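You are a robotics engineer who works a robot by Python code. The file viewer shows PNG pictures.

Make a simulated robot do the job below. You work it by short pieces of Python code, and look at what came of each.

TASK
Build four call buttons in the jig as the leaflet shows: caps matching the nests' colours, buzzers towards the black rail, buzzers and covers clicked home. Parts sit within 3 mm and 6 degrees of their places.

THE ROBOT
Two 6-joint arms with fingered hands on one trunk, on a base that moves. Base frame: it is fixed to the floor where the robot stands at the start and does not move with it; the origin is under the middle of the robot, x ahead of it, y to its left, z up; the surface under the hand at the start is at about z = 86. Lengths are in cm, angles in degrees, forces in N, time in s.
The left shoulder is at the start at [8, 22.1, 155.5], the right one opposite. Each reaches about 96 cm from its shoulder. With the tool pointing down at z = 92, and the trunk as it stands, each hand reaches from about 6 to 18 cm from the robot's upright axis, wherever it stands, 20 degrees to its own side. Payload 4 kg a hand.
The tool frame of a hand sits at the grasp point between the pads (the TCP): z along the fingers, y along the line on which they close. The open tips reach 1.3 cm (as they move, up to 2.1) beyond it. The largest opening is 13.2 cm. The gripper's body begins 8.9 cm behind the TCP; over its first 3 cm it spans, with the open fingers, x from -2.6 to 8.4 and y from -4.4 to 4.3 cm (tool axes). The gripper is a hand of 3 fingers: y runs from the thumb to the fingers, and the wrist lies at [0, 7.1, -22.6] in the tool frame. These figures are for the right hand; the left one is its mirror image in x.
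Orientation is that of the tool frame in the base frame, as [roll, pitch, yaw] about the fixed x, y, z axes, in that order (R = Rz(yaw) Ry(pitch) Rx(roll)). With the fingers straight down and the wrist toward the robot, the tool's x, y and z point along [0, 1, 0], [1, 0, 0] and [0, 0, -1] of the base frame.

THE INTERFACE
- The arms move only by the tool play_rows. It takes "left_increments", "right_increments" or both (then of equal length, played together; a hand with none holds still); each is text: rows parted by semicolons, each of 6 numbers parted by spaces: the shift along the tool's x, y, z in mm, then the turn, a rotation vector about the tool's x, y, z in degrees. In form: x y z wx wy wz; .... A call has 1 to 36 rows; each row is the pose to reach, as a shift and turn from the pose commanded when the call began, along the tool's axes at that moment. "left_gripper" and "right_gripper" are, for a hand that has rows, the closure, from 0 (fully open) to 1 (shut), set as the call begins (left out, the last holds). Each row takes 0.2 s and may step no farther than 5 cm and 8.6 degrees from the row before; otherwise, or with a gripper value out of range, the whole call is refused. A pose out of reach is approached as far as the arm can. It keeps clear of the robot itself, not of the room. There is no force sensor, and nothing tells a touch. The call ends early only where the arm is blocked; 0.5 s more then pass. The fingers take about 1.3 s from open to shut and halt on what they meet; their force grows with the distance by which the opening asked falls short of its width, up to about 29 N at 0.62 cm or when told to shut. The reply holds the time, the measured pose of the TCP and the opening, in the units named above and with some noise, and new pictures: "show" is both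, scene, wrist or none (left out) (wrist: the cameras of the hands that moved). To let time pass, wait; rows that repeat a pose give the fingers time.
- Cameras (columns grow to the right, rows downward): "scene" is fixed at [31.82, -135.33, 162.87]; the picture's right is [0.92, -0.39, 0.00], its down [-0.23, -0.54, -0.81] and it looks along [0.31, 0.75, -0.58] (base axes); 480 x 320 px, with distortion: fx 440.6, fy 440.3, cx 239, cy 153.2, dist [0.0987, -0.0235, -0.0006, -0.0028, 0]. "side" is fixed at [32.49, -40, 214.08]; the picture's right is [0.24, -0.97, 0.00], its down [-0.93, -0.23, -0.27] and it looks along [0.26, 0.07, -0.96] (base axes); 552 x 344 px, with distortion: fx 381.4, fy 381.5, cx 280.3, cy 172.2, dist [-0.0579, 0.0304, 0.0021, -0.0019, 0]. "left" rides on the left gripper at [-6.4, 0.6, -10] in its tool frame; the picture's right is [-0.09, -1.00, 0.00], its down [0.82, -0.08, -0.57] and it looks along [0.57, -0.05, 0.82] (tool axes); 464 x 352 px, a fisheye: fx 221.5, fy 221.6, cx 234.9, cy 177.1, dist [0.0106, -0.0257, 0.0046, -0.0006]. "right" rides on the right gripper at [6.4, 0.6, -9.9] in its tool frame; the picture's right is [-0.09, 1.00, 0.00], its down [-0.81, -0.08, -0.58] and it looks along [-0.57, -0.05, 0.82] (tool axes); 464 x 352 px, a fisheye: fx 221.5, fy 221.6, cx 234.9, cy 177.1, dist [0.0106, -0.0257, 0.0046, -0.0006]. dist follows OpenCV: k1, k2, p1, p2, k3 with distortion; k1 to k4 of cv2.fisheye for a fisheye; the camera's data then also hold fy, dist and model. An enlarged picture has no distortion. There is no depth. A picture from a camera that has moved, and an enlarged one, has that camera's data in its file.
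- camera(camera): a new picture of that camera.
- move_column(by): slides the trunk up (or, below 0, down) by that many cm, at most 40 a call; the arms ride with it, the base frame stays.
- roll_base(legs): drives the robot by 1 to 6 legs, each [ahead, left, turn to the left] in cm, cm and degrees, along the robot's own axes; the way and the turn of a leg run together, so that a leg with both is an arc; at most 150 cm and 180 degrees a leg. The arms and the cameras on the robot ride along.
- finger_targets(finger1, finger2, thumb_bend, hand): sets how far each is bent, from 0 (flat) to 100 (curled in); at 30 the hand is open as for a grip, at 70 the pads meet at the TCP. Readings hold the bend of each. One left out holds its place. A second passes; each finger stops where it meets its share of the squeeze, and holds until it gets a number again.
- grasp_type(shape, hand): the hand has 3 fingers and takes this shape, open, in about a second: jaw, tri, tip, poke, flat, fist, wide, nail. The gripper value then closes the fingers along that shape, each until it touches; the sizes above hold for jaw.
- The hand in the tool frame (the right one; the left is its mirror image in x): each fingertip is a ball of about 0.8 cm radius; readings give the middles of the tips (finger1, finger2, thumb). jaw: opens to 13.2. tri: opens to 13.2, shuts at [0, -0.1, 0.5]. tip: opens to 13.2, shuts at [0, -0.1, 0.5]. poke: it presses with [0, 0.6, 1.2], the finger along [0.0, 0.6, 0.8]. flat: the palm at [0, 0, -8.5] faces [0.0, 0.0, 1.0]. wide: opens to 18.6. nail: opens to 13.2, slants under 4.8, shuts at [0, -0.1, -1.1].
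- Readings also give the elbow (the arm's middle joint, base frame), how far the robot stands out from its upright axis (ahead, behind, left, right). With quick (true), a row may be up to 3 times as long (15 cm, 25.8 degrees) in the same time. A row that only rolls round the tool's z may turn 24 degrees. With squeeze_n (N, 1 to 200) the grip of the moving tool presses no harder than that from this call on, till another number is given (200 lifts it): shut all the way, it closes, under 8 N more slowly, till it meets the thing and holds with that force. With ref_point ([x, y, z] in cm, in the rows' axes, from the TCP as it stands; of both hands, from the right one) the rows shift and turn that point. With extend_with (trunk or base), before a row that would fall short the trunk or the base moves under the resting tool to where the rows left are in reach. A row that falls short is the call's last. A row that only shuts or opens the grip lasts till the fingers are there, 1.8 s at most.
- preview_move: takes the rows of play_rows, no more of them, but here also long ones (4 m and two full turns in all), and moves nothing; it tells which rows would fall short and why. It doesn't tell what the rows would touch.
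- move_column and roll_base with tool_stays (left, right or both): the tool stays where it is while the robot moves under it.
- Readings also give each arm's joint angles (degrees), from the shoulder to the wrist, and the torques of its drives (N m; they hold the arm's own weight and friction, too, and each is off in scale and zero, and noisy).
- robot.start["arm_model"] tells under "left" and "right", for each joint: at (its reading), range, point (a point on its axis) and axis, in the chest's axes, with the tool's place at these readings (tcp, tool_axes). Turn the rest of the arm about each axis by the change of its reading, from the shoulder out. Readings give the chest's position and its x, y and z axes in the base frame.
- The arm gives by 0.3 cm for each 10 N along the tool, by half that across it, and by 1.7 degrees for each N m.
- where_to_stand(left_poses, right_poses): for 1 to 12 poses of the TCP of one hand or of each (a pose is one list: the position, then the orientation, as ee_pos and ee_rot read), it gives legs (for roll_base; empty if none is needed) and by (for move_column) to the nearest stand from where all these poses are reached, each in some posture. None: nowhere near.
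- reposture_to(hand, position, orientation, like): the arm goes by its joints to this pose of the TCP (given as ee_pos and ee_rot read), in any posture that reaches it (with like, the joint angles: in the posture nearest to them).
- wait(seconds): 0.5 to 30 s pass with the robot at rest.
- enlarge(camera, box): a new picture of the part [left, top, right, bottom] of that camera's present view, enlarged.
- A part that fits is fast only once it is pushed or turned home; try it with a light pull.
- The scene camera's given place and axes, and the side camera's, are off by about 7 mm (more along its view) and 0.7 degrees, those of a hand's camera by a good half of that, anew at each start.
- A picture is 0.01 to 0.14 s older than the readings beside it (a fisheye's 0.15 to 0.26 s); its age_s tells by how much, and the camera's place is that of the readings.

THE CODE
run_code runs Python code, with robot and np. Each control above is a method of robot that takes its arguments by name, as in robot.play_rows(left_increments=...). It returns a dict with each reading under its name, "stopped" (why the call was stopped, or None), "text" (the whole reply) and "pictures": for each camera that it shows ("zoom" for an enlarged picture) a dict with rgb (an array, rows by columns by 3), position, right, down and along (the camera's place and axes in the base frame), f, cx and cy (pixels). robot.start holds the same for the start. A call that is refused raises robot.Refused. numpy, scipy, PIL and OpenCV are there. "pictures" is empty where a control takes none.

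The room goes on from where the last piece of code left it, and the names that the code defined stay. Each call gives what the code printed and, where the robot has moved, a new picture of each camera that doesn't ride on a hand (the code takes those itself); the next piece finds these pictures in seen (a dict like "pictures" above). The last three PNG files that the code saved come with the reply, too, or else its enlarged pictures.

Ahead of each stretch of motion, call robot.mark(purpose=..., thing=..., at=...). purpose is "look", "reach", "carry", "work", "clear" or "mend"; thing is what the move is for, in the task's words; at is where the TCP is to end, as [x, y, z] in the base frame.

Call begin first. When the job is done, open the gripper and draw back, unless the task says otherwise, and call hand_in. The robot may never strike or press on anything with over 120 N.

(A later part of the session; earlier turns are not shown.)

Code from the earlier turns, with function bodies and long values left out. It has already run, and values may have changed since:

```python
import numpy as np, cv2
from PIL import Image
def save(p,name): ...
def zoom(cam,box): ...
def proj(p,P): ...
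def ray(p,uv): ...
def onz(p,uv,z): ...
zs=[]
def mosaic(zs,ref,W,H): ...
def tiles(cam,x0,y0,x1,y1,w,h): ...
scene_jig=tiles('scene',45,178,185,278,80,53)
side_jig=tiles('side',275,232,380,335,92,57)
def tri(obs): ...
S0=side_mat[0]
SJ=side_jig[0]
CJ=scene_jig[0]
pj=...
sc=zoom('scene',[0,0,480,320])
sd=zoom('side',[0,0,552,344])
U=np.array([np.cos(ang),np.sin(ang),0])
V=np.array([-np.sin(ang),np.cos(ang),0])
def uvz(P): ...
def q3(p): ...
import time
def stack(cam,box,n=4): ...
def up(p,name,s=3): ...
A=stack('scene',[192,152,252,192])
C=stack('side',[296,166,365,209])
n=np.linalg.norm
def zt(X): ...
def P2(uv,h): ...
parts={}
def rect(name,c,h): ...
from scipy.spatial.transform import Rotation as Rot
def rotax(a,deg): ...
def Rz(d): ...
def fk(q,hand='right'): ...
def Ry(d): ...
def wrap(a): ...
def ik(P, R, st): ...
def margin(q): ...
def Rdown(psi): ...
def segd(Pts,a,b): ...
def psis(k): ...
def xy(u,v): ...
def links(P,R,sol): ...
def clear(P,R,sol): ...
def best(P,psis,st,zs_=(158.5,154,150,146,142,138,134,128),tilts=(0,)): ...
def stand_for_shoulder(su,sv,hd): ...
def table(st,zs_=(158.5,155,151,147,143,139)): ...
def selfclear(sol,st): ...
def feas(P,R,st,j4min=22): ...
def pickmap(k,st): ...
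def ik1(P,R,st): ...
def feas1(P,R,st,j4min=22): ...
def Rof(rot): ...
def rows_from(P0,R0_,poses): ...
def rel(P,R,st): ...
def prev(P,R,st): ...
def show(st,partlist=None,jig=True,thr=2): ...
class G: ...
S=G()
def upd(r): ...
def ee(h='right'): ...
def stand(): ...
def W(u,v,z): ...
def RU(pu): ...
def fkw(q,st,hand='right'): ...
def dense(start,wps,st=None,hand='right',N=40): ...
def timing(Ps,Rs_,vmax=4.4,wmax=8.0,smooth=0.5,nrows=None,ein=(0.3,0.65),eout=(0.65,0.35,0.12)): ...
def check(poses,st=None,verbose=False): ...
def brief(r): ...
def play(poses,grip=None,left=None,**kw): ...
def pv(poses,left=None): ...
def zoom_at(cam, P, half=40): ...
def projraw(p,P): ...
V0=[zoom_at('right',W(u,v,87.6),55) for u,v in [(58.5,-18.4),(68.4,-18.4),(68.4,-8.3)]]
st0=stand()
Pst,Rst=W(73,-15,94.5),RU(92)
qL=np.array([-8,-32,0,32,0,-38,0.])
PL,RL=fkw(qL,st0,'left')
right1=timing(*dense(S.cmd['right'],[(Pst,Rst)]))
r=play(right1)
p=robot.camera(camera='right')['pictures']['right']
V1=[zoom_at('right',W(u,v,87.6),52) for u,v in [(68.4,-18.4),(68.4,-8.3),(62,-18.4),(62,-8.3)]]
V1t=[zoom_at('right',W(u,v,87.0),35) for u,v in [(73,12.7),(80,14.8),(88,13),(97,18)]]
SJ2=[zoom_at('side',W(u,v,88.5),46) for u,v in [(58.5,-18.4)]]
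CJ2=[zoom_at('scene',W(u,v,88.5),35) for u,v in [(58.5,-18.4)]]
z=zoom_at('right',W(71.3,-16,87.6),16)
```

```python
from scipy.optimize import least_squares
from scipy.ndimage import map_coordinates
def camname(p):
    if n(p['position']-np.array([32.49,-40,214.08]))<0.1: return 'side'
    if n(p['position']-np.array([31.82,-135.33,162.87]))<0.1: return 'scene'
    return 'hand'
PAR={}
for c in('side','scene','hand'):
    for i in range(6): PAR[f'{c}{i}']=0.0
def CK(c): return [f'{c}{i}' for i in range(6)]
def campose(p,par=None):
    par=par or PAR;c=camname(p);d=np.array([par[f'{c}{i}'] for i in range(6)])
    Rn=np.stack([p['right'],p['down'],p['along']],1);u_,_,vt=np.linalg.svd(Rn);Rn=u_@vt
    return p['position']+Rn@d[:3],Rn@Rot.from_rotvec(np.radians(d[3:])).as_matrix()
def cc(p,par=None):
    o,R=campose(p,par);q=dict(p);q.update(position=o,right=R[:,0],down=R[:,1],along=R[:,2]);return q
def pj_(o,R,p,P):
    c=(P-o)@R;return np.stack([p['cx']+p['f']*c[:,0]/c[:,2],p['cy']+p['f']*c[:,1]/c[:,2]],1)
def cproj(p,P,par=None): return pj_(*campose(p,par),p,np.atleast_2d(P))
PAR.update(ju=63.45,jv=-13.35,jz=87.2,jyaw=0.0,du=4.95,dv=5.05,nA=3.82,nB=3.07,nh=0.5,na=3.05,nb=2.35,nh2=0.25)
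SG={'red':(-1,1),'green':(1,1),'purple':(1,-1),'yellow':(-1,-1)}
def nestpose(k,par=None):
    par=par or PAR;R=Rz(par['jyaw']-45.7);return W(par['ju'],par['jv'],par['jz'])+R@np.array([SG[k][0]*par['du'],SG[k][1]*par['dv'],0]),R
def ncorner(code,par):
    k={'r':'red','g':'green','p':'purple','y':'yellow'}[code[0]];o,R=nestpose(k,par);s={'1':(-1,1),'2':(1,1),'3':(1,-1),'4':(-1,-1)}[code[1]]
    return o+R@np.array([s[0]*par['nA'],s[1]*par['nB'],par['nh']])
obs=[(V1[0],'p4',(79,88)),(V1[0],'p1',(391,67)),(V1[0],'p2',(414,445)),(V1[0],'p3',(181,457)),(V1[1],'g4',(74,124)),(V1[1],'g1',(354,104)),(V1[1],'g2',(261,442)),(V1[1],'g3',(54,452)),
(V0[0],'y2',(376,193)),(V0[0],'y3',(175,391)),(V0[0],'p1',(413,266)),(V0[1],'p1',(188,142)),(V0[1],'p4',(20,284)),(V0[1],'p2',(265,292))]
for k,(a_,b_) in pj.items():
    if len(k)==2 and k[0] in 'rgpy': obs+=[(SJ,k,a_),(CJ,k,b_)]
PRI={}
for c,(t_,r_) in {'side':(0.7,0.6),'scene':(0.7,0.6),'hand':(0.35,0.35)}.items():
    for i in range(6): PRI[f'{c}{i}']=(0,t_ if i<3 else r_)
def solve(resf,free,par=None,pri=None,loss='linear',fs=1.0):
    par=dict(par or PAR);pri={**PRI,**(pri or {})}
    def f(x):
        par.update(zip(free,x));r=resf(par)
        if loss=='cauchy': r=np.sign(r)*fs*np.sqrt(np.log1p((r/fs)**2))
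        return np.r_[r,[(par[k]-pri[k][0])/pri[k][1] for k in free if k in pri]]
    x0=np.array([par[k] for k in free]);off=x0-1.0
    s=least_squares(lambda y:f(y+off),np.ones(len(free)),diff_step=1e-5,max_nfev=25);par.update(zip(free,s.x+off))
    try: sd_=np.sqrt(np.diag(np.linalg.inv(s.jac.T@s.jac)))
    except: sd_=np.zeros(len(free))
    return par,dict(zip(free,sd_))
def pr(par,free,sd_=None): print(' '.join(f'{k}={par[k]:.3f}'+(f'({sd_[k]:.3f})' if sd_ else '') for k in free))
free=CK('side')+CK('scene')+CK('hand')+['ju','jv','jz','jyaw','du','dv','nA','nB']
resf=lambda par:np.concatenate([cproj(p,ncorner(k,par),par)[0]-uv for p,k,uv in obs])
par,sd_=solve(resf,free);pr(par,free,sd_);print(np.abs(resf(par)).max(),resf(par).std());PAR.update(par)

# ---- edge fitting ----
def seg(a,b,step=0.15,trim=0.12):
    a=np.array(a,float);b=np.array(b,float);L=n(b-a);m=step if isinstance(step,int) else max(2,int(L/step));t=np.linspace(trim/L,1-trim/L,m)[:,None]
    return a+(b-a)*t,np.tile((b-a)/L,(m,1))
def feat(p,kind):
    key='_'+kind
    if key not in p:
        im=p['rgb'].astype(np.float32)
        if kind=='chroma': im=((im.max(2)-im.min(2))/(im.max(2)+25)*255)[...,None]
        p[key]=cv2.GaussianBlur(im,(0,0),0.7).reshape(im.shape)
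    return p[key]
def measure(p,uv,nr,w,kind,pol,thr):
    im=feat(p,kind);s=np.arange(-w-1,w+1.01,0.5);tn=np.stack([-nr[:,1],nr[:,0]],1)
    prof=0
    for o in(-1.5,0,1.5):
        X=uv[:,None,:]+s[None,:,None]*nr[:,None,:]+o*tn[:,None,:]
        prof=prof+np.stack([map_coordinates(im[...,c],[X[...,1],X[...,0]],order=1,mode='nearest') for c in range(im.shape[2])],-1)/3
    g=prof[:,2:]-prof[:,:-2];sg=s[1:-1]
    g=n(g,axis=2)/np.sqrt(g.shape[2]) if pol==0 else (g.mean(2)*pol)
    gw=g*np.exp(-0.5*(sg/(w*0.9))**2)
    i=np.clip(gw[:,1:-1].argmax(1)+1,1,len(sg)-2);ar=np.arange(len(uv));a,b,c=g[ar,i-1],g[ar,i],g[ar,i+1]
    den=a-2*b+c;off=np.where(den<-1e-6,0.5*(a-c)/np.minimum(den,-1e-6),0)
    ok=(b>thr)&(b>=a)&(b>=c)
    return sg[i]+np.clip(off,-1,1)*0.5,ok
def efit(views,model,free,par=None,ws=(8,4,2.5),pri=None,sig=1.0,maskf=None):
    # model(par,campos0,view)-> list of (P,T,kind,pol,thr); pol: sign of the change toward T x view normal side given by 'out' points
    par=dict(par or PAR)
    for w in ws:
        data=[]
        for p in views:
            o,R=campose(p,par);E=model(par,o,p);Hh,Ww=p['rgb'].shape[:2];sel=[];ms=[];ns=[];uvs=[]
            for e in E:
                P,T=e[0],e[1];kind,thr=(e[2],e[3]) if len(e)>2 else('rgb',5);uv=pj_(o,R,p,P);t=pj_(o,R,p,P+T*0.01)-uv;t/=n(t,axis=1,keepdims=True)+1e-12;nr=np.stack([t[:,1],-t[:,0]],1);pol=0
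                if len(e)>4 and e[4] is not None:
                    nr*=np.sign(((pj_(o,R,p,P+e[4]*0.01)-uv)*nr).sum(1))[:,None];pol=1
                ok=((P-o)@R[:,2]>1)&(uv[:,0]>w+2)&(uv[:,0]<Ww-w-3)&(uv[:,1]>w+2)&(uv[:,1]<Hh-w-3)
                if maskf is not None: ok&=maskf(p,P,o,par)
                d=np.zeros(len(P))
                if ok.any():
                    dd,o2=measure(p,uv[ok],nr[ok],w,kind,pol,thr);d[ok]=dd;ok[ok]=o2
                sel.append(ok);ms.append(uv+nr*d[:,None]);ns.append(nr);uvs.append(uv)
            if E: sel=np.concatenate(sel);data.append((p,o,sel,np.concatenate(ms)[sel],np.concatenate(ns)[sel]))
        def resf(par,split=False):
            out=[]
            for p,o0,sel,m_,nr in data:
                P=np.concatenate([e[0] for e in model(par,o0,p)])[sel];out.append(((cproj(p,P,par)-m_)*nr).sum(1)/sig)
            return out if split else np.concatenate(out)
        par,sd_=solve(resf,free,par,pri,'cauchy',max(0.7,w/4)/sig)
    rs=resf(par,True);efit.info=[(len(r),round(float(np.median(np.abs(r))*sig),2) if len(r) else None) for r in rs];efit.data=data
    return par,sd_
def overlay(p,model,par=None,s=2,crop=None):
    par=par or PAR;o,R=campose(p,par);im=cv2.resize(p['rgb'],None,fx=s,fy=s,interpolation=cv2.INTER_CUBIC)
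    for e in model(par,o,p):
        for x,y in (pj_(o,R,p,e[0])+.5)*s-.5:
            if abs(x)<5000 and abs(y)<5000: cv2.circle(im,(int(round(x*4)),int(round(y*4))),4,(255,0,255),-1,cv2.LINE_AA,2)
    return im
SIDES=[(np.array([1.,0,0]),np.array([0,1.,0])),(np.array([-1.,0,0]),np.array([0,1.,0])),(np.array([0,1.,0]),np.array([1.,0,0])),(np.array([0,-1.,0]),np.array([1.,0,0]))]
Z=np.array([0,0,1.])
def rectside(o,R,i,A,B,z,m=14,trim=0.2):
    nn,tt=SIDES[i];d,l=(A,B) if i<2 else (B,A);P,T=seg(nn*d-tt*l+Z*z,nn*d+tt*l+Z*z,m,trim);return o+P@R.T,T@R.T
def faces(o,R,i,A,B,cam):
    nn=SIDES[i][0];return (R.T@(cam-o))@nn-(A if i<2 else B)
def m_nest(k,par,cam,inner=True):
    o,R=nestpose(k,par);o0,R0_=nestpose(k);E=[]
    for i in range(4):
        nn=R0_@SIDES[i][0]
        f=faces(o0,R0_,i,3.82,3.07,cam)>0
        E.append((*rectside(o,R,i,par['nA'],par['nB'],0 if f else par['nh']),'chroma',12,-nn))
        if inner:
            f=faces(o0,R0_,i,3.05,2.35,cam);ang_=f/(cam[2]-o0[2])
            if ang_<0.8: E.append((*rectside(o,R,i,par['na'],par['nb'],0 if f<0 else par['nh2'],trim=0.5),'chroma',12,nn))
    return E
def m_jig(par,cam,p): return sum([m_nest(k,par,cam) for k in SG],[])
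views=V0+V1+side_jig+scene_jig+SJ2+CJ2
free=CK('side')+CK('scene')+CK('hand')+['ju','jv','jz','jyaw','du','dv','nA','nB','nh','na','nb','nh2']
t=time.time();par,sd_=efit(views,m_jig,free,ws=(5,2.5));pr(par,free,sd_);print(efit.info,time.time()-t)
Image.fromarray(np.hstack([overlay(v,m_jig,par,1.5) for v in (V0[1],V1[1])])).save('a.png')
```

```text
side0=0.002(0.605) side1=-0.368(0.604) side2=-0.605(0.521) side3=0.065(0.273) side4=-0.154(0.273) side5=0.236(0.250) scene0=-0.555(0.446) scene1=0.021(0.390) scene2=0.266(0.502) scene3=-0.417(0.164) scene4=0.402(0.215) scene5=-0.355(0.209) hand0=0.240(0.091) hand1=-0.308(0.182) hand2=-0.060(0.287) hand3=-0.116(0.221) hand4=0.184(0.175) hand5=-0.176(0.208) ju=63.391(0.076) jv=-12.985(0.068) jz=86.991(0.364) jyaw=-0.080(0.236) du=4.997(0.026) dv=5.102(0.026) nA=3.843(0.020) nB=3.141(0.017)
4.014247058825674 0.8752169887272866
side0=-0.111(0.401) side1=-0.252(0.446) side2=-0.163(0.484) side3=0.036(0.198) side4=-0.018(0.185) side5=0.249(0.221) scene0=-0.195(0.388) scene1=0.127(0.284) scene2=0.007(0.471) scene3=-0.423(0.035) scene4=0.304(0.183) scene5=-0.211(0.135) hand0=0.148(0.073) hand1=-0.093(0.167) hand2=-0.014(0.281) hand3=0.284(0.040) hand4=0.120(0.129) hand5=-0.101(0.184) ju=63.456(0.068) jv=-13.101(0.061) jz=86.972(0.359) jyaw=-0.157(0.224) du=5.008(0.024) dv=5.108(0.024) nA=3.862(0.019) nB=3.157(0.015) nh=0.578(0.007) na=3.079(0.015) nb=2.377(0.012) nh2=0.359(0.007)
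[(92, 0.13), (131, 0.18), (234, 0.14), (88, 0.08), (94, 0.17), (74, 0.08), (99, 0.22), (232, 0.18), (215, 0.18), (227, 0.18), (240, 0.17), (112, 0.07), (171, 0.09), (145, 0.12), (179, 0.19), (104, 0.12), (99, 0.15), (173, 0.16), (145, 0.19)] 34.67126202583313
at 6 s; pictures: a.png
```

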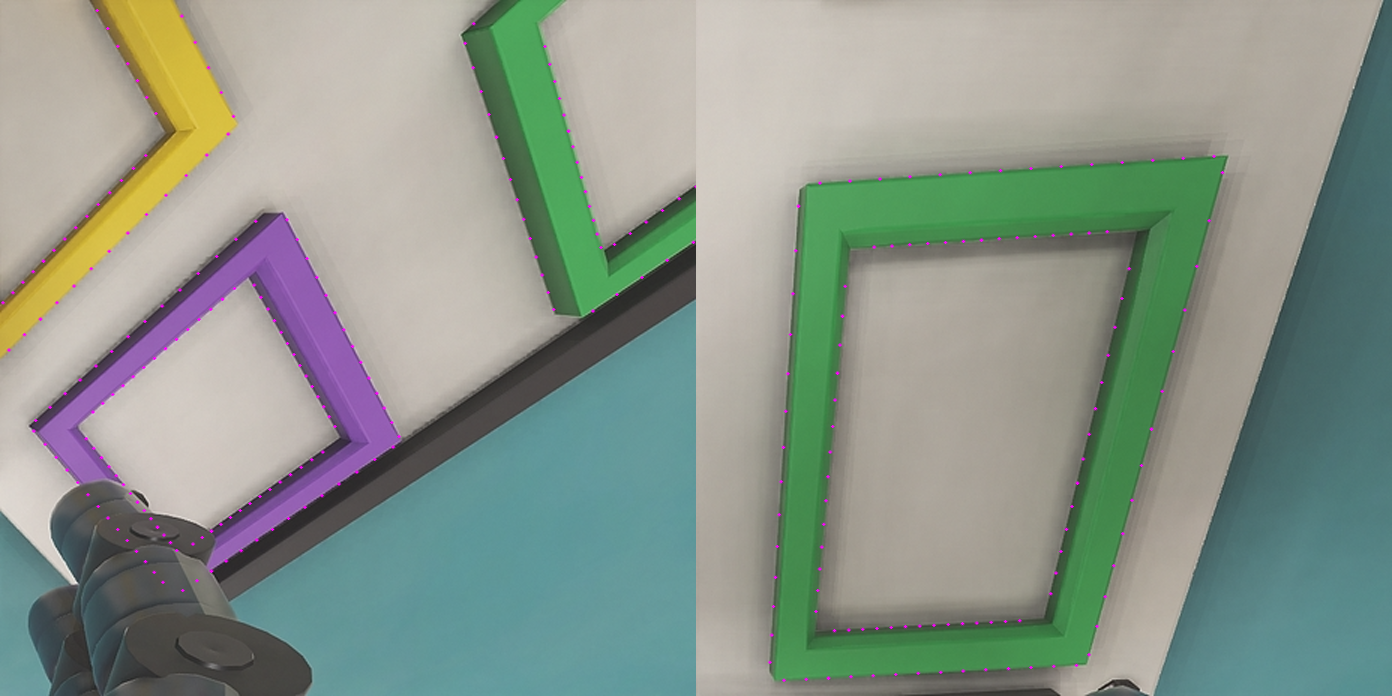

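```python
PAR.update(par)
RTC=np.array([[-0.0918,0.9958,0],[-0.816,-0.0753,-0.5731],[-0.5707,-0.0525,0.8195]]).T
u_,_,vt=np.linalg.svd(RTC);RTC=u_@vt;TTC=np.array([6.41,0.56,-9.98])
def toolpose(p):
    Rn=np.stack([p['right'],p['down'],p['along']],1);u_,_,vt=np.linalg.svd(Rn);R=u_@vt@RTC.T
    return p['position']-R@TTC,R
def hp():
    return toolpose(robot.camera(camera='right')['pictures']['right'])
Pn,Rn_=hp();print(Pn,S.cmd['right'][0])
tips0=np.array([[1.2,7.42,0.48],[-1.2,7.42,0.48],[0,-7.48,0.4]])
VF=[zoom_at('right',Pn+Rn_@t_,30) for t_ in (np.array([0,7.4,.5]),tips0[2])]
VF0=[]
PAR['rb']=0.8
def ball_sil(c,r,cam,dirn,span=60,m=13):
    v=c-cam;D=n(v);v=v/D;e1=dirn-(dirn@v)*v;e1/=n(e1);e2=np.cross(v,e1)
    a=np.radians(np.linspace(span[0],span[1],m) if isinstance(span,tuple) else np.linspace(-span,span,m))[:,None];rad=np.cos(a)*e1+np.sin(a)*e2
    return c-v*r*r/D+rad*r*np.sqrt(1-r*r/D/D),-np.sin(a)*e1+np.cos(a)*e2
def m_tips(par,cam,p):
    if not p.get('tips'): return []
    P,R=toolpose(p);E=[]
    for i,sp in p['tips']:
        E.append(ball_sil(P+R@tips0[i],par['rb'],cam,R[:,2],sp))
    return E
Image.fromarray(np.hstack([overlay(dict(v,tips=[(0,90),(1,90),(2,90)]),m_tips,PAR,1.5) for v in VF])).save('a.png')
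```

```text
[ 40.2433606  -62.59813154  94.63001155] [ 40.24892483 -62.72179884  94.5       ]
at 6 s; pictures: a.png
```

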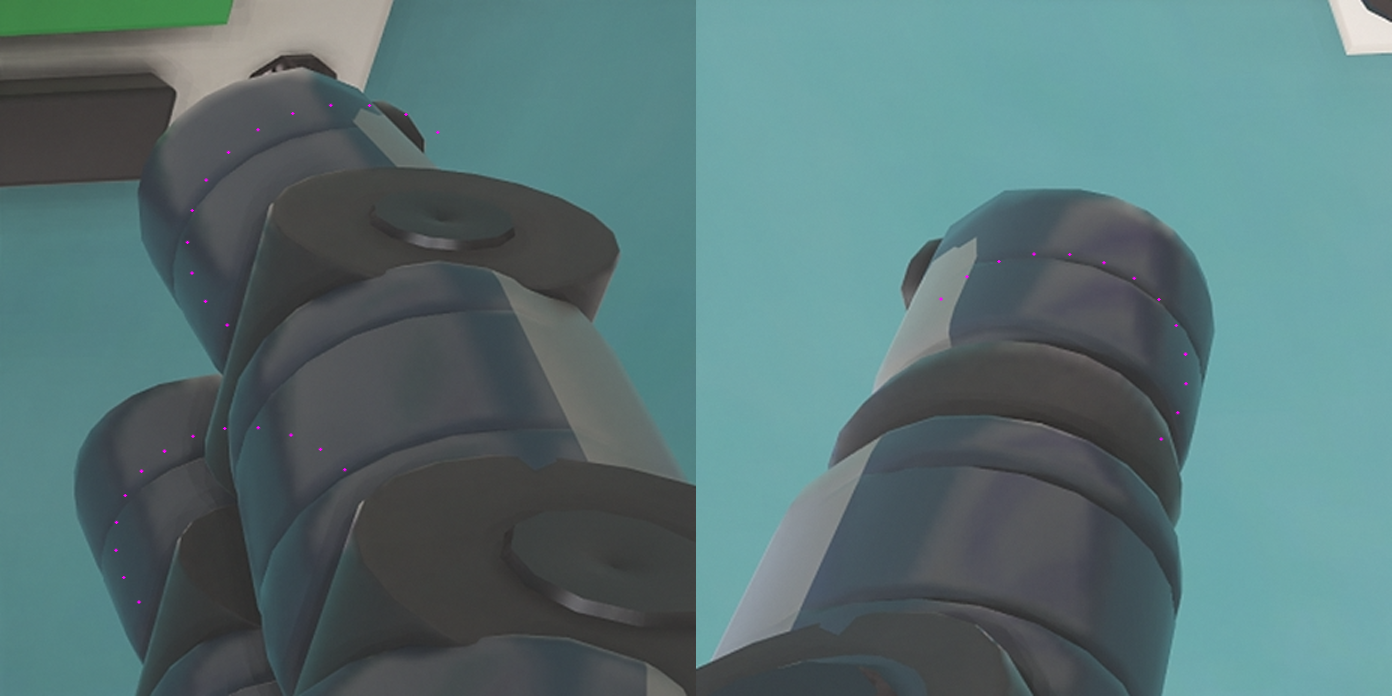

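```python
sil=[(VF[0],0,[(139,200),(147,160),(170,122),(215,88),(255,73),(300,68),(335,81)]),(VF[0],1,[(75,485),(78,455),(95,422),(130,398),(175,381)]),
(VF[1],2,[(x-696,y) for x,y in [(1214,330),(1208,285),(1185,240),(1140,207),(1080,189),(1010,191),(965,211),(942,235)]])]
def rsil(par):
    out=[]
    for p,i,pts_ in sil:
        P,R=toolpose(p);c=P+R@tips0[i];q=cc(p,par);d=ray(q,(np.array(pts_)+.5)/1.5-.5)
        out.append((n(np.cross(c-q['position'],d),axis=1)-par['rb'])/0.03)
    return np.concatenate(out)
free=CK('hand')+['rb'];p2,sd_=solve(rsil,free,pri={'rb':(0.82,0.05)});pr(p2,free,sd_);print((rsil(p2)*0.03).round(2))
data=efit.data
def rjig(par):
    out=[]
    for p,o0,sel,m_,nr in data:
        P=np.concatenate([e[0] for e in m_jig(par,o0,p)])[sel];r=((cproj(p,P,par)-m_)*nr).sum(1);out.append(np.sign(r)*.7*np.sqrt(np.log1p((r/.7)**2))*0.7)
    return np.concatenate(out)
free=CK('side')+CK('scene')+CK('hand')+['ju','jv','jz','jyaw','du','dv','nA','nB','nh','na','nb','nh2','rb']
p3,sd_=solve(lambda par:np.r_[rsil(par),rjig(par)],free,pri={'rb':(0.82,0.05)});pr(p3,free,sd_);print((rsil(p3)*0.03).round(2))
```

```text
hand0=0.162(0.090) hand1=0.169(0.077) hand2=-0.388(0.029) hand3=-0.135(0.323) hand4=0.446(0.304) hand5=-0.601(0.093) rb=0.870(0.019)
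[-0.02  0.    0.01  0.01 -0.   -0.01 -0.07 -0.05 -0.01  0.03  0.02  0.03
  0.04  0.01  0.01 -0.02 -0.02  0.02  0.03  0.03]
side0=-0.200(0.476) side1=-0.388(0.491) side2=-0.952(0.214) side3=0.072(0.228) side4=-0.061(0.206) side5=-0.040(0.077) scene0=0.371(0.140) scene1=-0.343(0.106) scene2=-0.435(0.124) scene3=-0.418(0.049) scene4=0.064(0.068) scene5=-0.373(0.040) hand0=0.210(0.012) hand1=0.248(0.029) hand2=-0.357(0.029) hand3=0.266(0.056) hand4=0.268(0.033) hand5=-0.353(0.031) ju=63.531(0.014) jv=-13.063(0.008) jz=87.392(0.039) jyaw=0.129(0.037) du=5.024(0.006) dv=5.123(0.005) nA=3.874(0.005) nB=3.167(0.004) nh=0.580(0.008) na=3.089(0.004) nb=2.384(0.004) nh2=0.359(0.009) rb=0.870(0.020)
[-0.02 -0.02 -0.01 -0.03 -0.04 -0.05 -0.11 -0.04 -0.    0.03  0.    0.01
  0.04  0.03  0.04  0.03  0.02  0.05  0.06  0.04]
at 6 s; pictures: none, as the robot has not moved
```

```python
PAR.update(p3)
PAR.update(tz=86.4,bA=3.0,bB=2.3,bh=1.45,ba=2.8,bb=2.1,cA=3.2,cB=2.52,ch=1.15,cr=0.62,pA=2.17,pB=1.97,pt=0.16,sw=0.6,sh=1.06,ro=0.75,ri=0.65,rh=0.49,rx=1.47,zr=0.6,zh=1.1,kr=0.56,kf=0.7,kfh=0.15,kh=1.6,str_=0.2,sth=1.55)
def ppose(k,par=None):
    par=par or PAR
    R=Rz(par[k+'_a']-45.7)
    if par.get(k+'_rx',0) or par.get(k+'_ry',0): R=R@Rot.from_rotvec(np.radians([par[k+'_rx'],par[k+'_ry'],0])).as_matrix()
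    return W(par[k+'_u'],par[k+'_v'],par[k+'_z']),R
def circ(o,R,c,r,a0=0,a1=360,m=24):
    a=np.radians(np.linspace(a0,a1,m,endpoint=(a1-a0<359)));P=np.stack([c[0]+r*np.cos(a),c[1]+r*np.sin(a),c[2]+0*a],1);T=np.stack([-np.sin(a),np.cos(a),0*a],1)
    return o+P@R.T,T@R.T
def loc(o,R,a,b,m=6,trim=0.05):
    P,T=seg(a,b,m,trim);return o+P@R.T,T@R.T
REF={}
def refpose(k): return REF.get(k) or ppose(k)
def m_base(k,par,cam,bottom=True):
    o,R=ppose(k,par);o0,R0_=refpose(k);E=[]
    for i in range(4):
        E.append(rectside(o,R,i,par['bA'],par['bB'],par['bh'],12,0.6));E.append(rectside(o,R,i,par['ba'],par['bb'],par['bh'],12,0.6))
        if bottom and faces(o0,R0_,i,3,2.3,cam)>0.15*(cam[2]-o0[2]): E.append(rectside(o,R,i,par['bA'],par['bB'],0,12,0.6))
    return E
def m_cov(k,par,cam,bottom=True):
    o,R=ppose(k,par);o0,R0_=refpose(k);E=[]
    for i in range(4):
        E.append(rectside(o,R,i,par['cA'],par['cB'],par['ch'],14,0.2))
        if bottom and faces(o0,R0_,i,3.2,2.5,cam)>0.15*(cam[2]-o0[2]): E.append(rectside(o,R,i,par['cA'],par['cB'],0,12,0.2))
    E.append(circ(o,R,(0,0,par['ch']),par['cr']));return E
def camaz(k,cam,c=(0,0)):
    o0,R0_=refpose(k);d=R0_.T@(cam-o0)-np.array([c[0],c[1],0]);return np.degrees(np.arctan2(d[1],d[0])),np.hypot(d[0],d[1])/d[2]
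def m_brd(k,par,cam,outline=True,ring=True,switch=True):
    o,R=ppose(k,par);E=[]
    for i in range(4):
        if outline:E.append(rectside(o,R,i,par['pA'],par['pB'],par['pt'],12,0.15))
        if switch:E.append(rectside(o,R,i,par['sw'],par['sw'],par['sh'],5,0.15))
    if ring: E+=[circ(o,R,(par['rx'],0,par['rh']),par['ro']),circ(o,R,(par['rx'],0,par['rh']),par['ri'])]
    return E
def cylsil(o,R,az,r,z0,z1,m=6,c=(0,0)):
    return [loc(o,R,(c[0]+r*np.cos(np.radians(az+s)),c[1]+r*np.sin(np.radians(az+s)),z0),(c[0]+r*np.cos(np.radians(az+s)),c[1]+r*np.sin(np.radians(az+s)),z1),m) for s in(-88,88)]
def m_bz(k,par,cam,bottom=True):
    o,R=ppose(k,par);az,sl=camaz(k,cam)
    E=[circ(o,R,(0,0,par['zh']),par['zr'],az+90,az+270,16),circ(o,R,(0,0,par['zh']),par['zr'],az-70,az+70,10)]+cylsil(o,R,az,par['zr'],0.05,par['zh']-0.05)
    if bottom:E.append(circ(o,R,(0,0,0),par['zr'],az-80,az+80,14))
    return E
def m_cap(k,par,cam):
    o,R=ppose(k,par);az,sl=camaz(k,cam)
    E=[circ(o,R,(0,0,0),par['kf'],az-80,az+80,14),circ(o,R,(0,0,par['kfh']),par['kf'],az+90,az+115,3),circ(o,R,(0,0,par['kfh']),par['kf'],az-115,az-90,3)]
    if sl>0.6:E+=cylsil(o,R,az,par['kr'],0.75,1.25)
    # rounded top: far outline of a torus
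    el=np.arctan(1/max(sl,1e-3));rr=0.25
    E.append(circ(o,R,(0,0,par['kh']-rr+rr*np.cos(el)),par['kr']-rr+rr*np.sin(el),az+140,az+220,9))
    return E
def mfun(k): return {'bas':m_base,'cov':m_cov,'brd':m_brd,'bz1':m_bz,'bz2':m_bz,'bz3':m_bz,'bz4':m_bz}.get(k[:3],m_cap)
# re-init from the side picture with the calibrated camera
Sraw=S0;Sc=cc(S0)
X,e=tri([(cc(A),q3((75,530))),(cc(C),q3((300,1001)))]);PAR['tz']=X[2]-0.16;print('tray floor',PAR['tz'])
for k,(P,a_) in parts.items():
    h={'bas':1.3,'cov':1.15,'brd':1.06}.get(k[:3],1.1 if k[:2]=='bz' else 1.6)
    X=uvz(onz(Sc,proj(Sraw,P),PAR['tz']+h)[0]);PAR.update({k+'_u':X[0],k+'_v':X[1],k+'_z':PAR['tz'],k+'_a':wrap(a_+45.7),k+'_rx':0.,k+'_ry':0.})
def stack_at(cam,P,half,m=3):
    z=[zoom_at(cam,P,half) for i in range(m)];o=dict(z[0]);o['rgb']=np.mean([a['rgb'] for a in z],0).round().astype(np.uint8);return o
PV={}
for k in parts:
    o=ppose(k)[0]+[0,0,0.6];PV[k]=[stack_at('side',o,30,2),stack_at('scene',o,26,2)]
def PK(k,which='uva'): return [f'{k}_{c}' for c in which]
def fitpart(k,views,which='uvza',extra=[],ws=(6,3),pri=None,model=None,**kw):
    REF[k]=ppose(k);f=PK(k,[c for c in which if not(c=='a' and mfun(k) in(m_bz,m_cap))])+extra
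    model=model or (lambda par,cam,p:mfun(k)(k,par,cam,**kw))
    par,sd_=efit(views,model,f,ws=ws,pri=pri);pr(par,f);print('   ',efit.info);REF.pop(k);return par
ims=[]
for k in parts:
    ex={'bas':['bA','bB','bh','ba','bb'],'cov':['cA','cB','ch','cr'],'brd':['pA','pB','sw','sh','ro','ri','rh','rx']}.get(k[:3],['zr','zh'] if k[:2]=='bz' else ['kr','kf','kh'])
    par=fitpart(k,PV[k],ws=(6,3));PAR.update(par)
    par=fitpart(k,PV[k],extra=ex,ws=(3,2))
    if k in('base1','cov1','brd1','bz1','red'):
        ims.append(np.vstack([overlay(v,lambda par,cam,p:mfun(k)(k,par,cam),par,1)[v['rgb'].shape[0]//2-150:v['rgb'].shape[0]//2+150,v['rgb'].shape[1]//2-160:v['rgb'].shape[1]//2+160] for v in PV[k]]))
Image.fromarray(np.hstack(ims)).save('a.png')
```

```text
tray floor 86.47664066182143
base1_u=79.777 base1_v=15.584 base1_z=86.457 base1_a=-2.059
    [(90, 0.27), (62, 0.29)]
base1_u=79.768 base1_v=15.580 base1_z=86.442 base1_a=-2.065 bA=2.992 bB=2.306 bh=1.476 ba=2.820 bb=2.112
    [(80, 0.14), (63, 0.19)]
base2_u=74.204 base2_v=26.163 base2_z=86.422 base2_a=-71.620
    [(81, 0.24), (58, 0.34)]
base2_u=74.209 base2_v=26.166 base2_z=86.494 base2_a=-71.689 bA=3.010 bB=2.301 bh=1.367 ba=2.810 bb=2.118
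    [(90, 0.09), (44, 0.23)]
base3_u=73.727 base3_v=36.340 base3_z=86.485 base3_a=-89.091
    [(90, 0.24), (73, 0.27)]
base3_u=73.728 base3_v=36.339 base3_z=86.476 base3_a=-89.078 bA=3.005 bB=2.293 bh=1.462 ba=2.810 bb=2.118
    [(84, 0.13), (61, 0.21)]
base4_u=96.345 base4_v=38.824 base4_z=86.520 base4_a=-111.939
    [(89, 0.24), (67, 0.37)]
base4_u=96.348 base4_v=38.833 base4_z=86.624 base4_a=-111.965 bA=3.016 bB=2.307 bh=1.342 ba=2.797 bb=2.108
    [(73, 0.28), (71, 0.31)]
cov1_u=81.455 cov1_v=40.481 cov1_z=86.572 cov1_a=-15.201
    [(52, 0.36), (49, 1.3)]
cov1_u=81.474 cov1_v=40.452 cov1_z=86.566 cov1_a=-14.969 cA=3.147 cB=2.565 ch=1.243 cr=0.604
    [(60, 0.21), (67, 0.21)]
cov2_u=94.541 cov2_v=30.075 cov2_z=86.409 cov2_a=-71.333
    [(49, 0.33), (32, 0.77)]
cov2_u=94.538 cov2_v=29.988 cov2_z=86.417 cov2_a=-71.417 cA=3.269 cB=2.559 ch=1.263 cr=0.670
    [(83, 0.14), (32, 0.43)]
cov3_u=85.336 cov3_v=24.504 cov3_z=86.514 cov3_a=-115.127
    [(47, 0.39), (50, 0.63)]
cov3_u=85.348 cov3_v=24.582 cov3_z=86.463 cov3_a=-115.083 cA=3.257 cB=2.562 ch=1.138 cr=0.674
    [(72, 0.13), (39, 0.16)]
cov4_u=98.048 cov4_v=19.586 cov4_z=86.561 cov4_a=-25.553
    [(54, 0.67), (47, 0.64)]
cov4_u=98.065 cov4_v=19.532 cov4_z=86.576 cov4_a=-25.313 cA=3.129 cB=2.561 ch=1.251 cr=0.608
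    [(53, 0.13), (64, 0.13)]
brd1_u=73.123 brd1_v=13.430 brd1_z=86.511 brd1_a=-171.304
    [(94, 0.44), (77, 0.63)]
brd1_u=73.104 brd1_v=13.423 brd1_z=86.511 brd1_a=-171.109 pA=2.181 pB=1.980 sw=0.580 sh=1.049 ro=0.734 ri=0.672 rh=0.517 rx=1.448
    [(99, 0.21), (56, 0.3)]
brd2_u=88.752 brd2_v=13.706 brd2_z=86.495 brd2_a=88.242
    [(92, 0.57), (63, 0.93)]
brd2_u=88.730 brd2_v=13.695 brd2_z=86.533 brd2_a=88.399 pA=2.187 pB=1.985 sw=0.580 sh=1.044 ro=0.739 ri=0.625 rh=0.451 rx=1.466
    [(105, 0.06), (44, 0.21)]
brd3_u=84.457 brd3_v=33.213 brd3_z=86.508 brd3_a=170.741
    [(96, 0.6), (67, 0.73)]
brd3_u=84.430 brd3_v=33.195 brd3_z=86.561 brd3_a=170.637 pA=2.188 pB=2.001 sw=0.592 sh=1.031 ro=0.733 ri=0.628 rh=0.438 rx=1.464
    [(87, 0.11), (63, 0.25)]
brd4_u=89.251 brd4_v=38.825 brd4_z=86.525 brd4_a=8.102
    [(87, 0.69), (74, 0.71)]
brd4_u=89.256 brd4_v=38.821 brd4_z=86.535 brd4_a=7.793 pA=2.150 pB=1.999 sw=0.594 sh=1.041 ro=0.688 ri=0.675 rh=0.510 rx=1.447
    [(64, 0.43), (69, 0.34)]
bz1_u=89.470 bz1_v=17.946 bz1_z=86.427
    [(33, 0.57), (39, 0.37)]
bz1_u=89.477 bz1_v=17.951 bz1_z=86.408 zr=0.594 zh=1.127
    [(19, 0.46), (32, 0.11)]
bz2_u=94.901 bz2_v=12.380 bz2_z=86.418
    [(34, 0.48), (35, 0.25)]
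bz2_u=94.905 bz2_v=12.380 bz2_z=86.410 zr=0.593 zh=1.119
    [(23, 0.34), (39, 0.16)]
bz3_u=93.882 bz3_v=9.641 bz3_z=86.408
    [(40, 0.65), (32, 0.4)]
bz3_u=93.892 bz3_v=9.634 bz3_z=86.430 zr=0.591 zh=1.094
    [(18, 0.25), (34, 0.1)]
bz4_u=83.621 bz4_v=10.527 bz4_z=86.439
    [(39, 0.8), (37, 0.31)]
bz4_u=83.624 bz4_v=10.530 bz4_z=86.434 zr=0.594 zh=1.121
    [(24, 0.45), (39, 0.12)]
red_u=78.677 red_v=31.911 red_z=86.373
    [(14, 0.25), (17, 0.25)]
red_u=78.688 red_v=31.985 red_z=86.337 kr=0.590 kf=0.742 kh=1.345
    [(14, 0.09), (17, 0.06)]
yellow_u=73.507 yellow_v=19.916 yellow_z=86.533
    [(16, 0.7), (28, 0.43)]
yellow_u=73.519 yellow_v=19.899 yellow_z=86.562 kr=0.558 kf=0.690 kh=1.576
    [(14, 0.38), (26, 0.27)]
purple_u=91.671 purple_v=22.931 purple_z=86.545
    [(15, 0.3), (13, 0.79)]
purple_u=91.669 purple_v=22.947 purple_z=86.605 kr=0.572 kf=0.728 kh=1.513
    [(16, 0.14), (11, 0.57)]
green_u=99.557 green_v=11.456 green_z=86.441
    [(12, 0.38), (4, 0.9)]
green_u=99.571 green_v=11.445 green_z=86.579 kr=0.558 kf=0.760 kh=1.552
    [(10, 0.09), (6, 0.32)]
at 6 s; pictures: a.png
```

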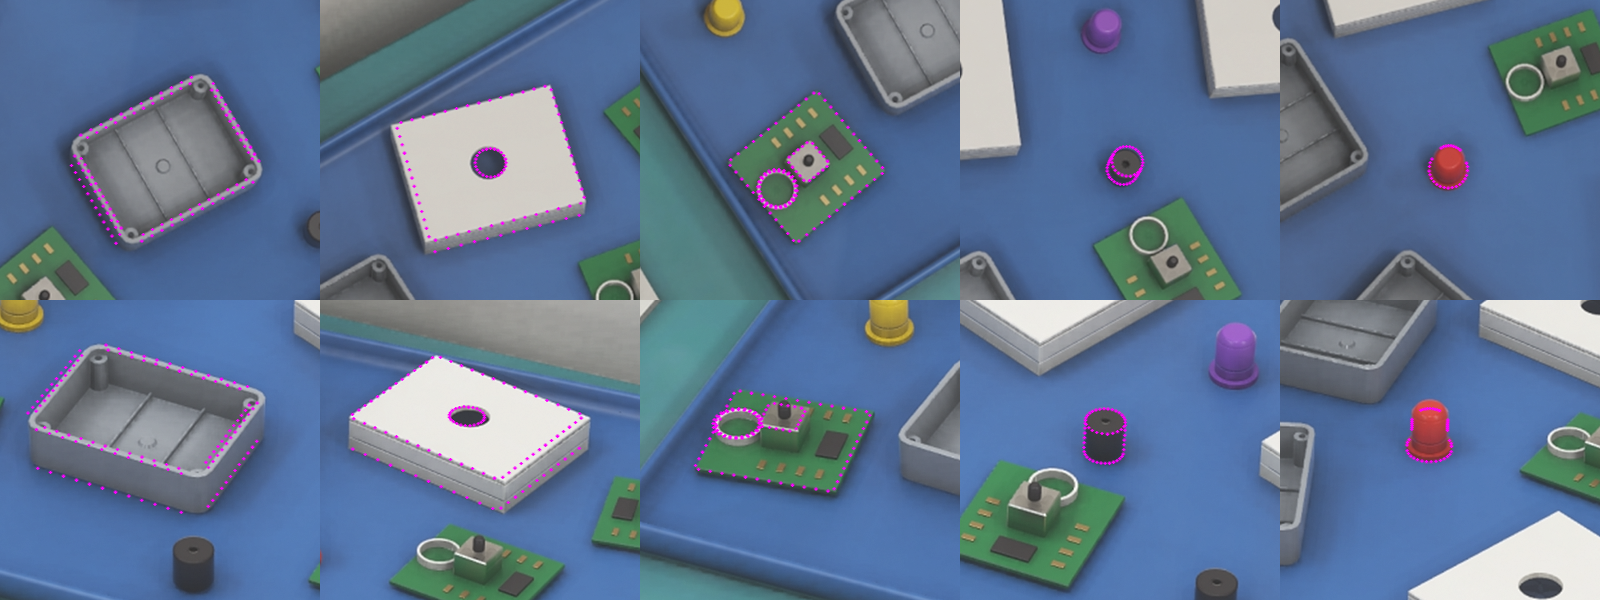

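```python
PAR.update(tz=86.45,bA=3.0,bB=2.3,bh=1.45,ba=2.81,bb=2.115,cA=3.25,cB=2.55,ch=1.2,cr=0.66,pA=2.18,pB=1.985,sw=0.59,sh=1.05,ro=0.74,ri=0.635,rh=0.46,rx=1.46,zr=0.595,zh=1.11,kf=0.72,kh=1.56)
for k in parts:
    PAR[k+'_z']=86.45
    par=fitpart(k,PV[k],which='uva',ws=(5,2.5)) if k[:3] in('cov','brd') else PAR;PAR.update(par)
    parts[k]=(ppose(k)[0],PAR[k+'_a']-45.7)
LF={}
for k,(a_,b_) in {'top_near':((682,779),(412,287)),'top_far':((243,42),(643,103)),'bot_near':((424,966),(311,503)),'foot_near':((722,800),(489,558)),'foot_far':((363,200),(685,335))}.items():
    X,e=tri([(cc(zs[0]),a_),(cc(sc),q3(b_))]);LF[k]=uvz(X);print(k,uvz(X).round(1),np.round(e,2))
X,e=tri([(cc(sd),q3((1020,246))),(cc(sc),q3((1073,418)))]);print('table far corner',uvz(X).round(1),e)
for k,p in {'tab_near_left':(581,483),'tab_edge':(842,965)}.items(): print(k,uvz(onz(cc(sd),q3(p),86.1)[0]).round(1))
for k,p in {'wallfoot1':(120,922),'wallfoot2':(640,630)}.items(): print(k,uvz(onz(cc(sd),q3(p),0)[0]).round(1))
zl=stack_at('scene',W(*LF['top_near']),25);zl2=stack_at('side',W(*LF['top_near']),30)
mk=lambda par,cam,p:[(np.array([W(*LF['top_near']),W(*LF['top_near'])+V*2,W(*LF['top_near'])+V*4]),0)]
Image.fromarray(np.hstack([overlay(v,mk,PAR,1.5)[:480] for v in (zl,zl2)])).save('a.png')
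```

```text
cov1_u=81.428 cov1_v=40.532 cov1_a=-14.953
    [(68, 0.25), (30, 0.71)]
cov2_u=94.546 cov2_v=29.993 cov2_a=-71.483
    [(80, 0.29), (37, 1.05)]
cov3_u=85.344 cov3_v=24.570 cov3_a=-115.119
    [(71, 0.25), (28, 0.69)]
cov4_u=98.055 cov4_v=19.609 cov4_a=-25.513
    [(50, 0.36), (37, 0.72)]
brd1_u=73.113 brd1_v=13.431 brd1_a=-171.025
    [(102, 0.19), (66, 0.96)]
brd2_u=88.756 brd2_v=13.715 brd2_a=88.544
    [(101, 0.2), (46, 1.02)]
brd3_u=84.462 brd3_v=33.222 brd3_a=170.668
    [(94, 0.28), (62, 0.79)]
brd4_u=89.240 brd4_v=38.858 brd4_a=8.387
    [(71, 0.76), (55, 0.84)]
top_near [ 61.8   3.8 112.7] [0.02 0.02]
top_far [ 61.6  45.8 112.7] [0.01 0.01]
bot_near [46.7  4.1 86.5] [0.15 0.15]
foot_near [65.9  3.8 86.4] [0.04 0.04]
foot_far [65.9 45.9 86.3] [0.17 0.17]
table far corner [108.9  47.8  85.6] [np.float64(0.186712937916174), np.float64(0.18671293791619648)]
tab_near_left [44.9 47.1 86.1]
tab_edge [ 44.8 -16.3  86.1]
wallfoot1 [-69.9  48.4   0. ]
wallfoot2 [37.1 48.7  0. ]
at 6 s; pictures: a.png
```

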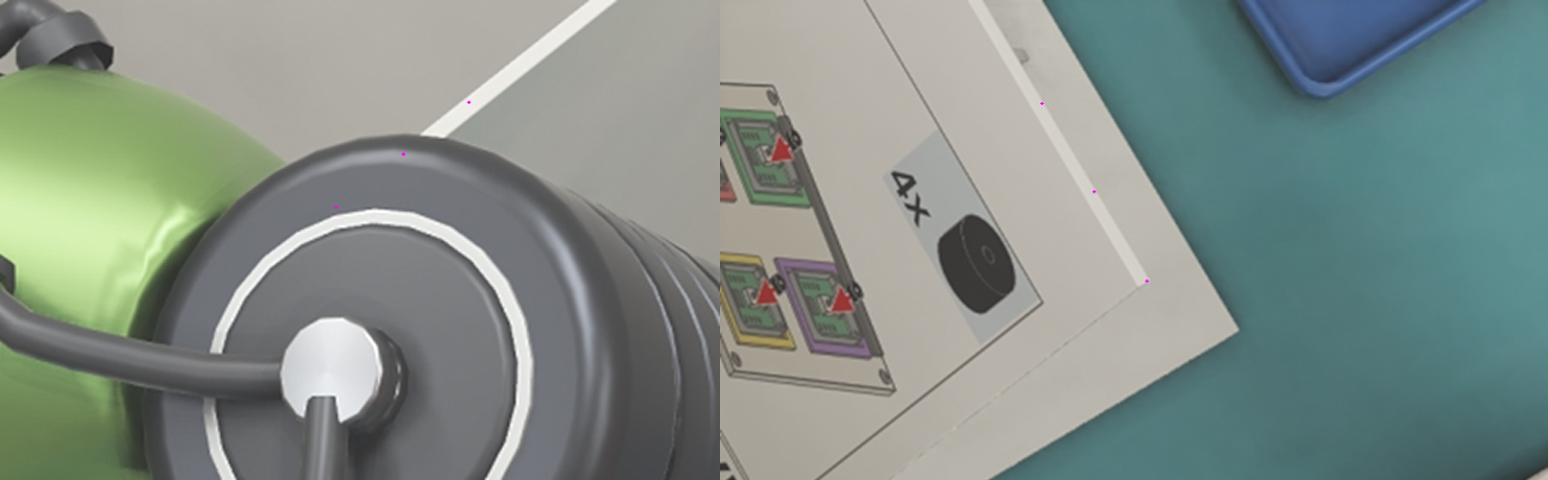

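```python
lp=[]
for v in np.linspace(3.8,45.8,43):
    for t in np.linspace(0,1,16): lp.append([46.7+15.1*t,v,86.5+26.4*t])
for v in [10,39]:
    for t in np.linspace(0,1,10): lp.append([65.9-7*t,v,86.4+21*t])
lp=np.array(lp);LP=lp[:,0:1]*U+lp[:,1:2]*V+lp[:,2:3]*Z
def clear(P,R,sol):
    caps=links(P,R,sol)
    return min(segd(LP,a,b)-r for a,b,r in caps),min(48.7-max(a@V,b@V)-r for a,b,r in caps)
nests={k:tuple(uvz(nestpose(k)[0])[:2]) for k in SG};print(nests)
def scan(P,pu,st,zs_=np.arange(158.5,139,-1.0)):
    row=[]
    for z in zs_:
        s=ik1(P,RU(pu),(*st[:3],z))
        if s is None or s[0][3]<18: row.append('   r');continue
        if margin(s[0])<2: row.append('   j');continue
        if selfclear(s,st)<1: row.append('   s');continue
        row.append('%4.1f'%min(9.9,clear(P,RU(pu),s)[0]))
    return ' '.join(row)
print(' '*12+' '.join('%4d'%z for z in np.arange(158.5,139,-1.0)))
for su,sv,L_ in [(52,-10.5,[('base3',1,88.7),('base4',-112,88.7),('N purple',90,89.7)]),(52,-16.5,[('base3',1,88.7),('base4',-112,88.7),('base2',18,88.7),('base1',-92,88.7),('cov1',-105,88.5),('brd1',-81,88),('brd3',-99,88),('brd4',-82,88),('yellow',-45,88.2),('red',-45,88.2),('N red',0,89.7),('N red',-90,89.7),('N green',-90,89.7),('N purple',90,89.7),('N yellow',90,89.7)])]:
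    st=stand_for_shoulder(su,sv,-45.7);print(su,sv)
    for k,pu,z in L_:
        P=(nestpose(k[2:])[0] if k[:2]=='N ' else parts[k][0]).copy();P[2]=z;print(k.ljust(8),'%3d'%pu,scan(P,pu,st))
```

```text
{'red': (np.float64(58.494699791941244), np.float64(-7.950435522304878)), 'green': (np.float64(68.54337042319465), np.float64(-7.927756933538796)), 'purple': (np.float64(68.56649633666555), np.float64(-18.174632958891173)), 'yellow': (np.float64(58.51782570541215), np.float64(-18.197311547657254))}
             158  157  156  155  154  153  152  151  150  149  148  147  146  145  144  143  142  141  140  139
52 -10.5
base3      1    r  4.7  4.7  4.7  3.7  2.4  1.2 -0.1 -1.3 -2.4 -3.2 -3.4 -3.4 -4.3 -5.0    j    j    j    j    j
base4    -112    r    r    r    r    r    r    r    r  8.8  7.0  5.8  4.9  4.2  3.7  3.2  2.4  1.8  1.1  0.5 -0.0
N purple  90  9.6  9.6  9.6  9.6  9.6  9.6  9.6  9.6  9.6  9.6  9.6  9.6  9.6  9.6  9.6  9.6  9.6  9.6  9.6  9.6
52 -16.5
base3      1    r    r    r    r    r    r    r    r  4.7  4.5  2.8  1.3  0.0 -1.0 -1.7 -1.9 -2.4 -3.0 -3.5 -4.0
base4    -112    r    r    r    r    r    r    r    r    r    r    r    r    r    r    r  8.1  6.7  5.8  5.1  4.1
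base2     18  7.0  5.6  4.4  3.1  2.0  0.9 -0.1    j    j    j    j    j    j    j    j    j    j    j    j    j
base1    -92  4.9  4.9  4.8  4.8  4.9  4.9  5.0  5.1  5.2  5.4  5.5  5.6  5.7  5.8  5.9  6.0  6.2  6.3  6.4  6.6
cov1     -105    r    r    r    r  6.9  5.1  3.7  2.3  1.0 -0.3 -1.5 -2.6 -3.2 -3.0 -3.7 -4.5 -4.8 -4.7 -4.4 -3.9
brd1     -81  3.1  3.1  3.2  3.2  3.2  3.3  3.3  3.4  3.5  3.6  3.7  3.8  3.9  4.0  4.1  4.2  4.4  4.5  4.7  4.8
brd3     -99  8.0  6.4  4.9  3.6  2.5  1.5  0.7  0.0 -0.4 -0.6 -0.5 -0.4 -0.6 -0.6 -0.5 -0.2 -0.1  0.2  0.4  0.5
brd4     -82    r    r    r    r    r    r    r    r    r    r    r  7.9  5.8  4.5  3.6  3.0  2.6  1.8  1.1  0.5
yellow   -45  1.5  1.3  1.2  1.1  1.1  1.2  1.4  1.5  1.8  2.0  2.1  2.3  2.6  2.8  3.0  3.2  3.5  3.8  4.0  4.3
red      -45  9.4  7.4  5.8  4.4  3.1  2.0  1.1  0.3 -0.3 -0.6 -0.6 -0.6 -1.0 -1.1 -1.0 -0.8 -0.6 -0.3 -0.1  0.1
N red      0  3.4  3.4  3.4    j    j    j    j    j    j    j    j    j    j    j    j    j    j    j    j    j
N red    -90  7.2  7.2  7.2  7.2  7.2  7.2  7.2  7.2  7.2  7.2  7.2  7.2  7.2  7.2  7.2  7.2  7.2  7.2  7.2    j
N green  -90  9.9  9.9  9.9  9.9  9.9  9.9  9.9  9.9  9.9  9.9  9.9  9.9  9.9  9.9  9.9  9.9  9.9  9.9  9.9  9.9
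N purple  90  9.6  9.6  9.6  9.6  9.6  9.6  9.6  9.6  9.6  9.6  9.6  9.6  9.6  9.6  9.6  9.6  9.6  9.6    j    j
N yellow  90  8.3  8.3  8.3  8.3  8.3  8.3  8.3  8.3  8.3  8.3  8.3  8.3  8.3  8.3  8.3    j    j    j    j    j
at 6 s; pictures: none, as the robot has not moved
```

```python
def leg_to(u,v,hd):
    x,y,h=S.r['robot x, y, heading'];d=(Rz(h).T@(xy(u,v)-np.array([x,y,0])))[:2];ph=np.radians(hd-h)
    if abs(ph)>1e-4: d=np.linalg.solve(np.array([[np.sin(ph),-(1-np.cos(ph))],[1-np.cos(ph),np.sin(ph)]])/ph,d)
    return [float(d[0]),float(d[1]),float(hd-h)]
lg=leg_to(24,2,-45.7);print(lg)
robot.mark(purpose='reach',thing='stand at the table for the bases in the tray',at=Pst.round(1).tolist())
r=upd(robot.roll_base(legs=[lg],tool_stays='right'));print(r['text']);print(uvz(np.r_[r['robot x, y, heading'][:2],0]))
print(uvz(hp()[0]))
```

```text
[23.624629403553936, -7.708915172993209, -45.7]
time_s: 12.7
left_ee_pos: [23.3, 15.7, 64.56]
left_ee_rot: [177.8, 0.0, 37.1]
left_width: 13.2
left_shape: jaw
left_bend: [30.0, 30.0, 30.0]
left_fingertips: [[-1.17, 7.3, 0.47], [1.24, 7.43, 0.49], [0.02, -7.46, 0.44]]
left_joint angles: [-7.9, -31.5, 0.0, 30.8, -0.1, -37.1, 0.0]
left_joint torques: [-0.15, -6.79, -0.18, -2.29, 0.09, -0.37, 0.02]
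left_elbow: [29.61, 7.44, 121.59]
right_ee_pos: [40.85, -62.02, 94.74]
right_ee_rot: [-179.9, 0.0, 137.1]
right_width: 13.19
right_shape: jaw
right_bend: [30.0, 30.0, 30.0]
right_fingertips: [[1.2, 7.47, 0.46], [-1.14, 7.41, 0.5], [0.04, -7.52, 0.34]]
right_joint angles: [-16.9, 6.2, 0.0, 87.9, -39.7, -102.6, -80.9]
right_joint torques: [0.43, 9.98, -0.43, 6.78, -0.56, -0.04, 0.01]
right_elbow: [15.3, -40.77, 118.76]
trunk travel left (down, up): [-80.8, 3.2]
robot x, y, heading: [17.94, -15.14, -44.8]
stands out: [53.1, 29.0, 30.2, 31.0]
chest position: [18.29, -15.64, 155.52]
chest axes: [[0.7086, -0.7056, -0.0001], [0.7056, 0.7086, -0.0004], [0.0003, 0.0002, 1.0]]
[23.36515821  2.26552022  0.        ]
[ 72.78216453 -13.96543123  94.75820883]
at 13 s; pictures: scene, side
```

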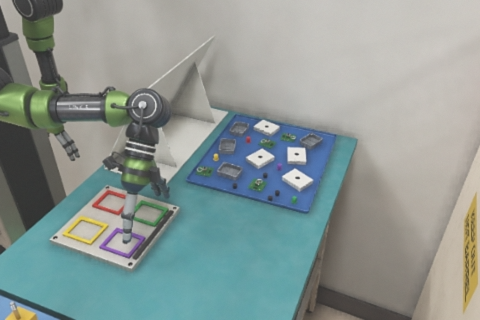

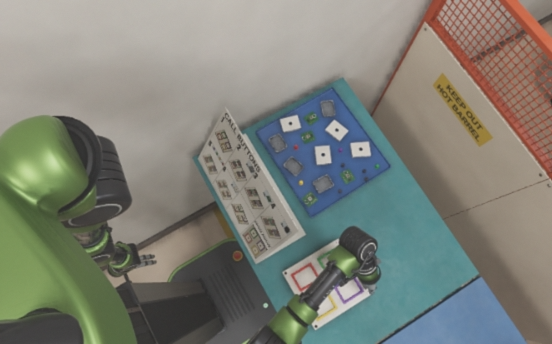

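```python
def jigfix(views,free=['ju','jv','jz','jyaw'],ws=(12,5,2.5),ks=SG):
    par,sd_=efit(views,lambda par,cam,p:sum([m_nest(k,par,cam) for k in ks],[]),free,ws=ws)
    print('jig shift',{k:round(par[k]-PAR[k],3) for k in free},efit.info);return par
V2=[zoom_at('right',nestpose(k)[0],52) for k in('purple','green')]
_=jigfix(V2)
def stand():
    c=S.r['chest position'];ax=S.r['chest axes'][0];return (c[0],c[1],np.degrees(np.arctan2(ax[1],ax[0])),c[2])
def leg_to(u,v,hd):
    x,y,h,_=stand();d=(Rz(h).T@(xy(u,v)-np.array([x,y,0])))[:2];ph=np.radians(hd-h)
    if abs(ph)>1e-4: d=np.linalg.solve(np.array([[np.sin(ph),-(1-np.cos(ph))],[1-np.cos(ph),np.sin(ph)]])/ph,d)
    return [float(d[0]),float(d[1]),float(hd-h)]
# stand from the joints and the noise-free camera pose
def stand_fk():
    P,R=hp();p,Rk,_,_=fk(S.r['right_joint angles']);Rb=R@Rk.T;h=np.degrees(np.arctan2(Rb[1,0],Rb[0,0]));o=P-Rz(h)@p;return (o[0],o[1],h,o[2])
print(stand(),stand_fk())
print(leg_to(44.15,11.2,-45.7))
z=zoom('scene',[0,0,150,260]);im=np.clip((z['rgb']/255.)**0.6*255,0,255).astype(np.uint8);up(im,'a.png',2)
z=zoom('left',[0,0,464,352]);up(z,'b.png',1.5)
```

```text
jig shift {'ju': np.float64(-0.141), 'jv': np.float64(0.204), 'jz': np.float64(0.043), 'jyaw': np.float64(0.088)} [(85, 0.16), (83, 0.11)]
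(18.29, -15.64, np.float64(-44.87845631402631), 155.52) (np.float64(18.249658549705682), np.float64(-15.596748513618735), np.float64(-44.869243851590575), np.float64(155.42641199867538))
[20.24696615998497, 8.88834501514334, -0.821543685973694]
at 13 s; pictures: a.png, b.png
```

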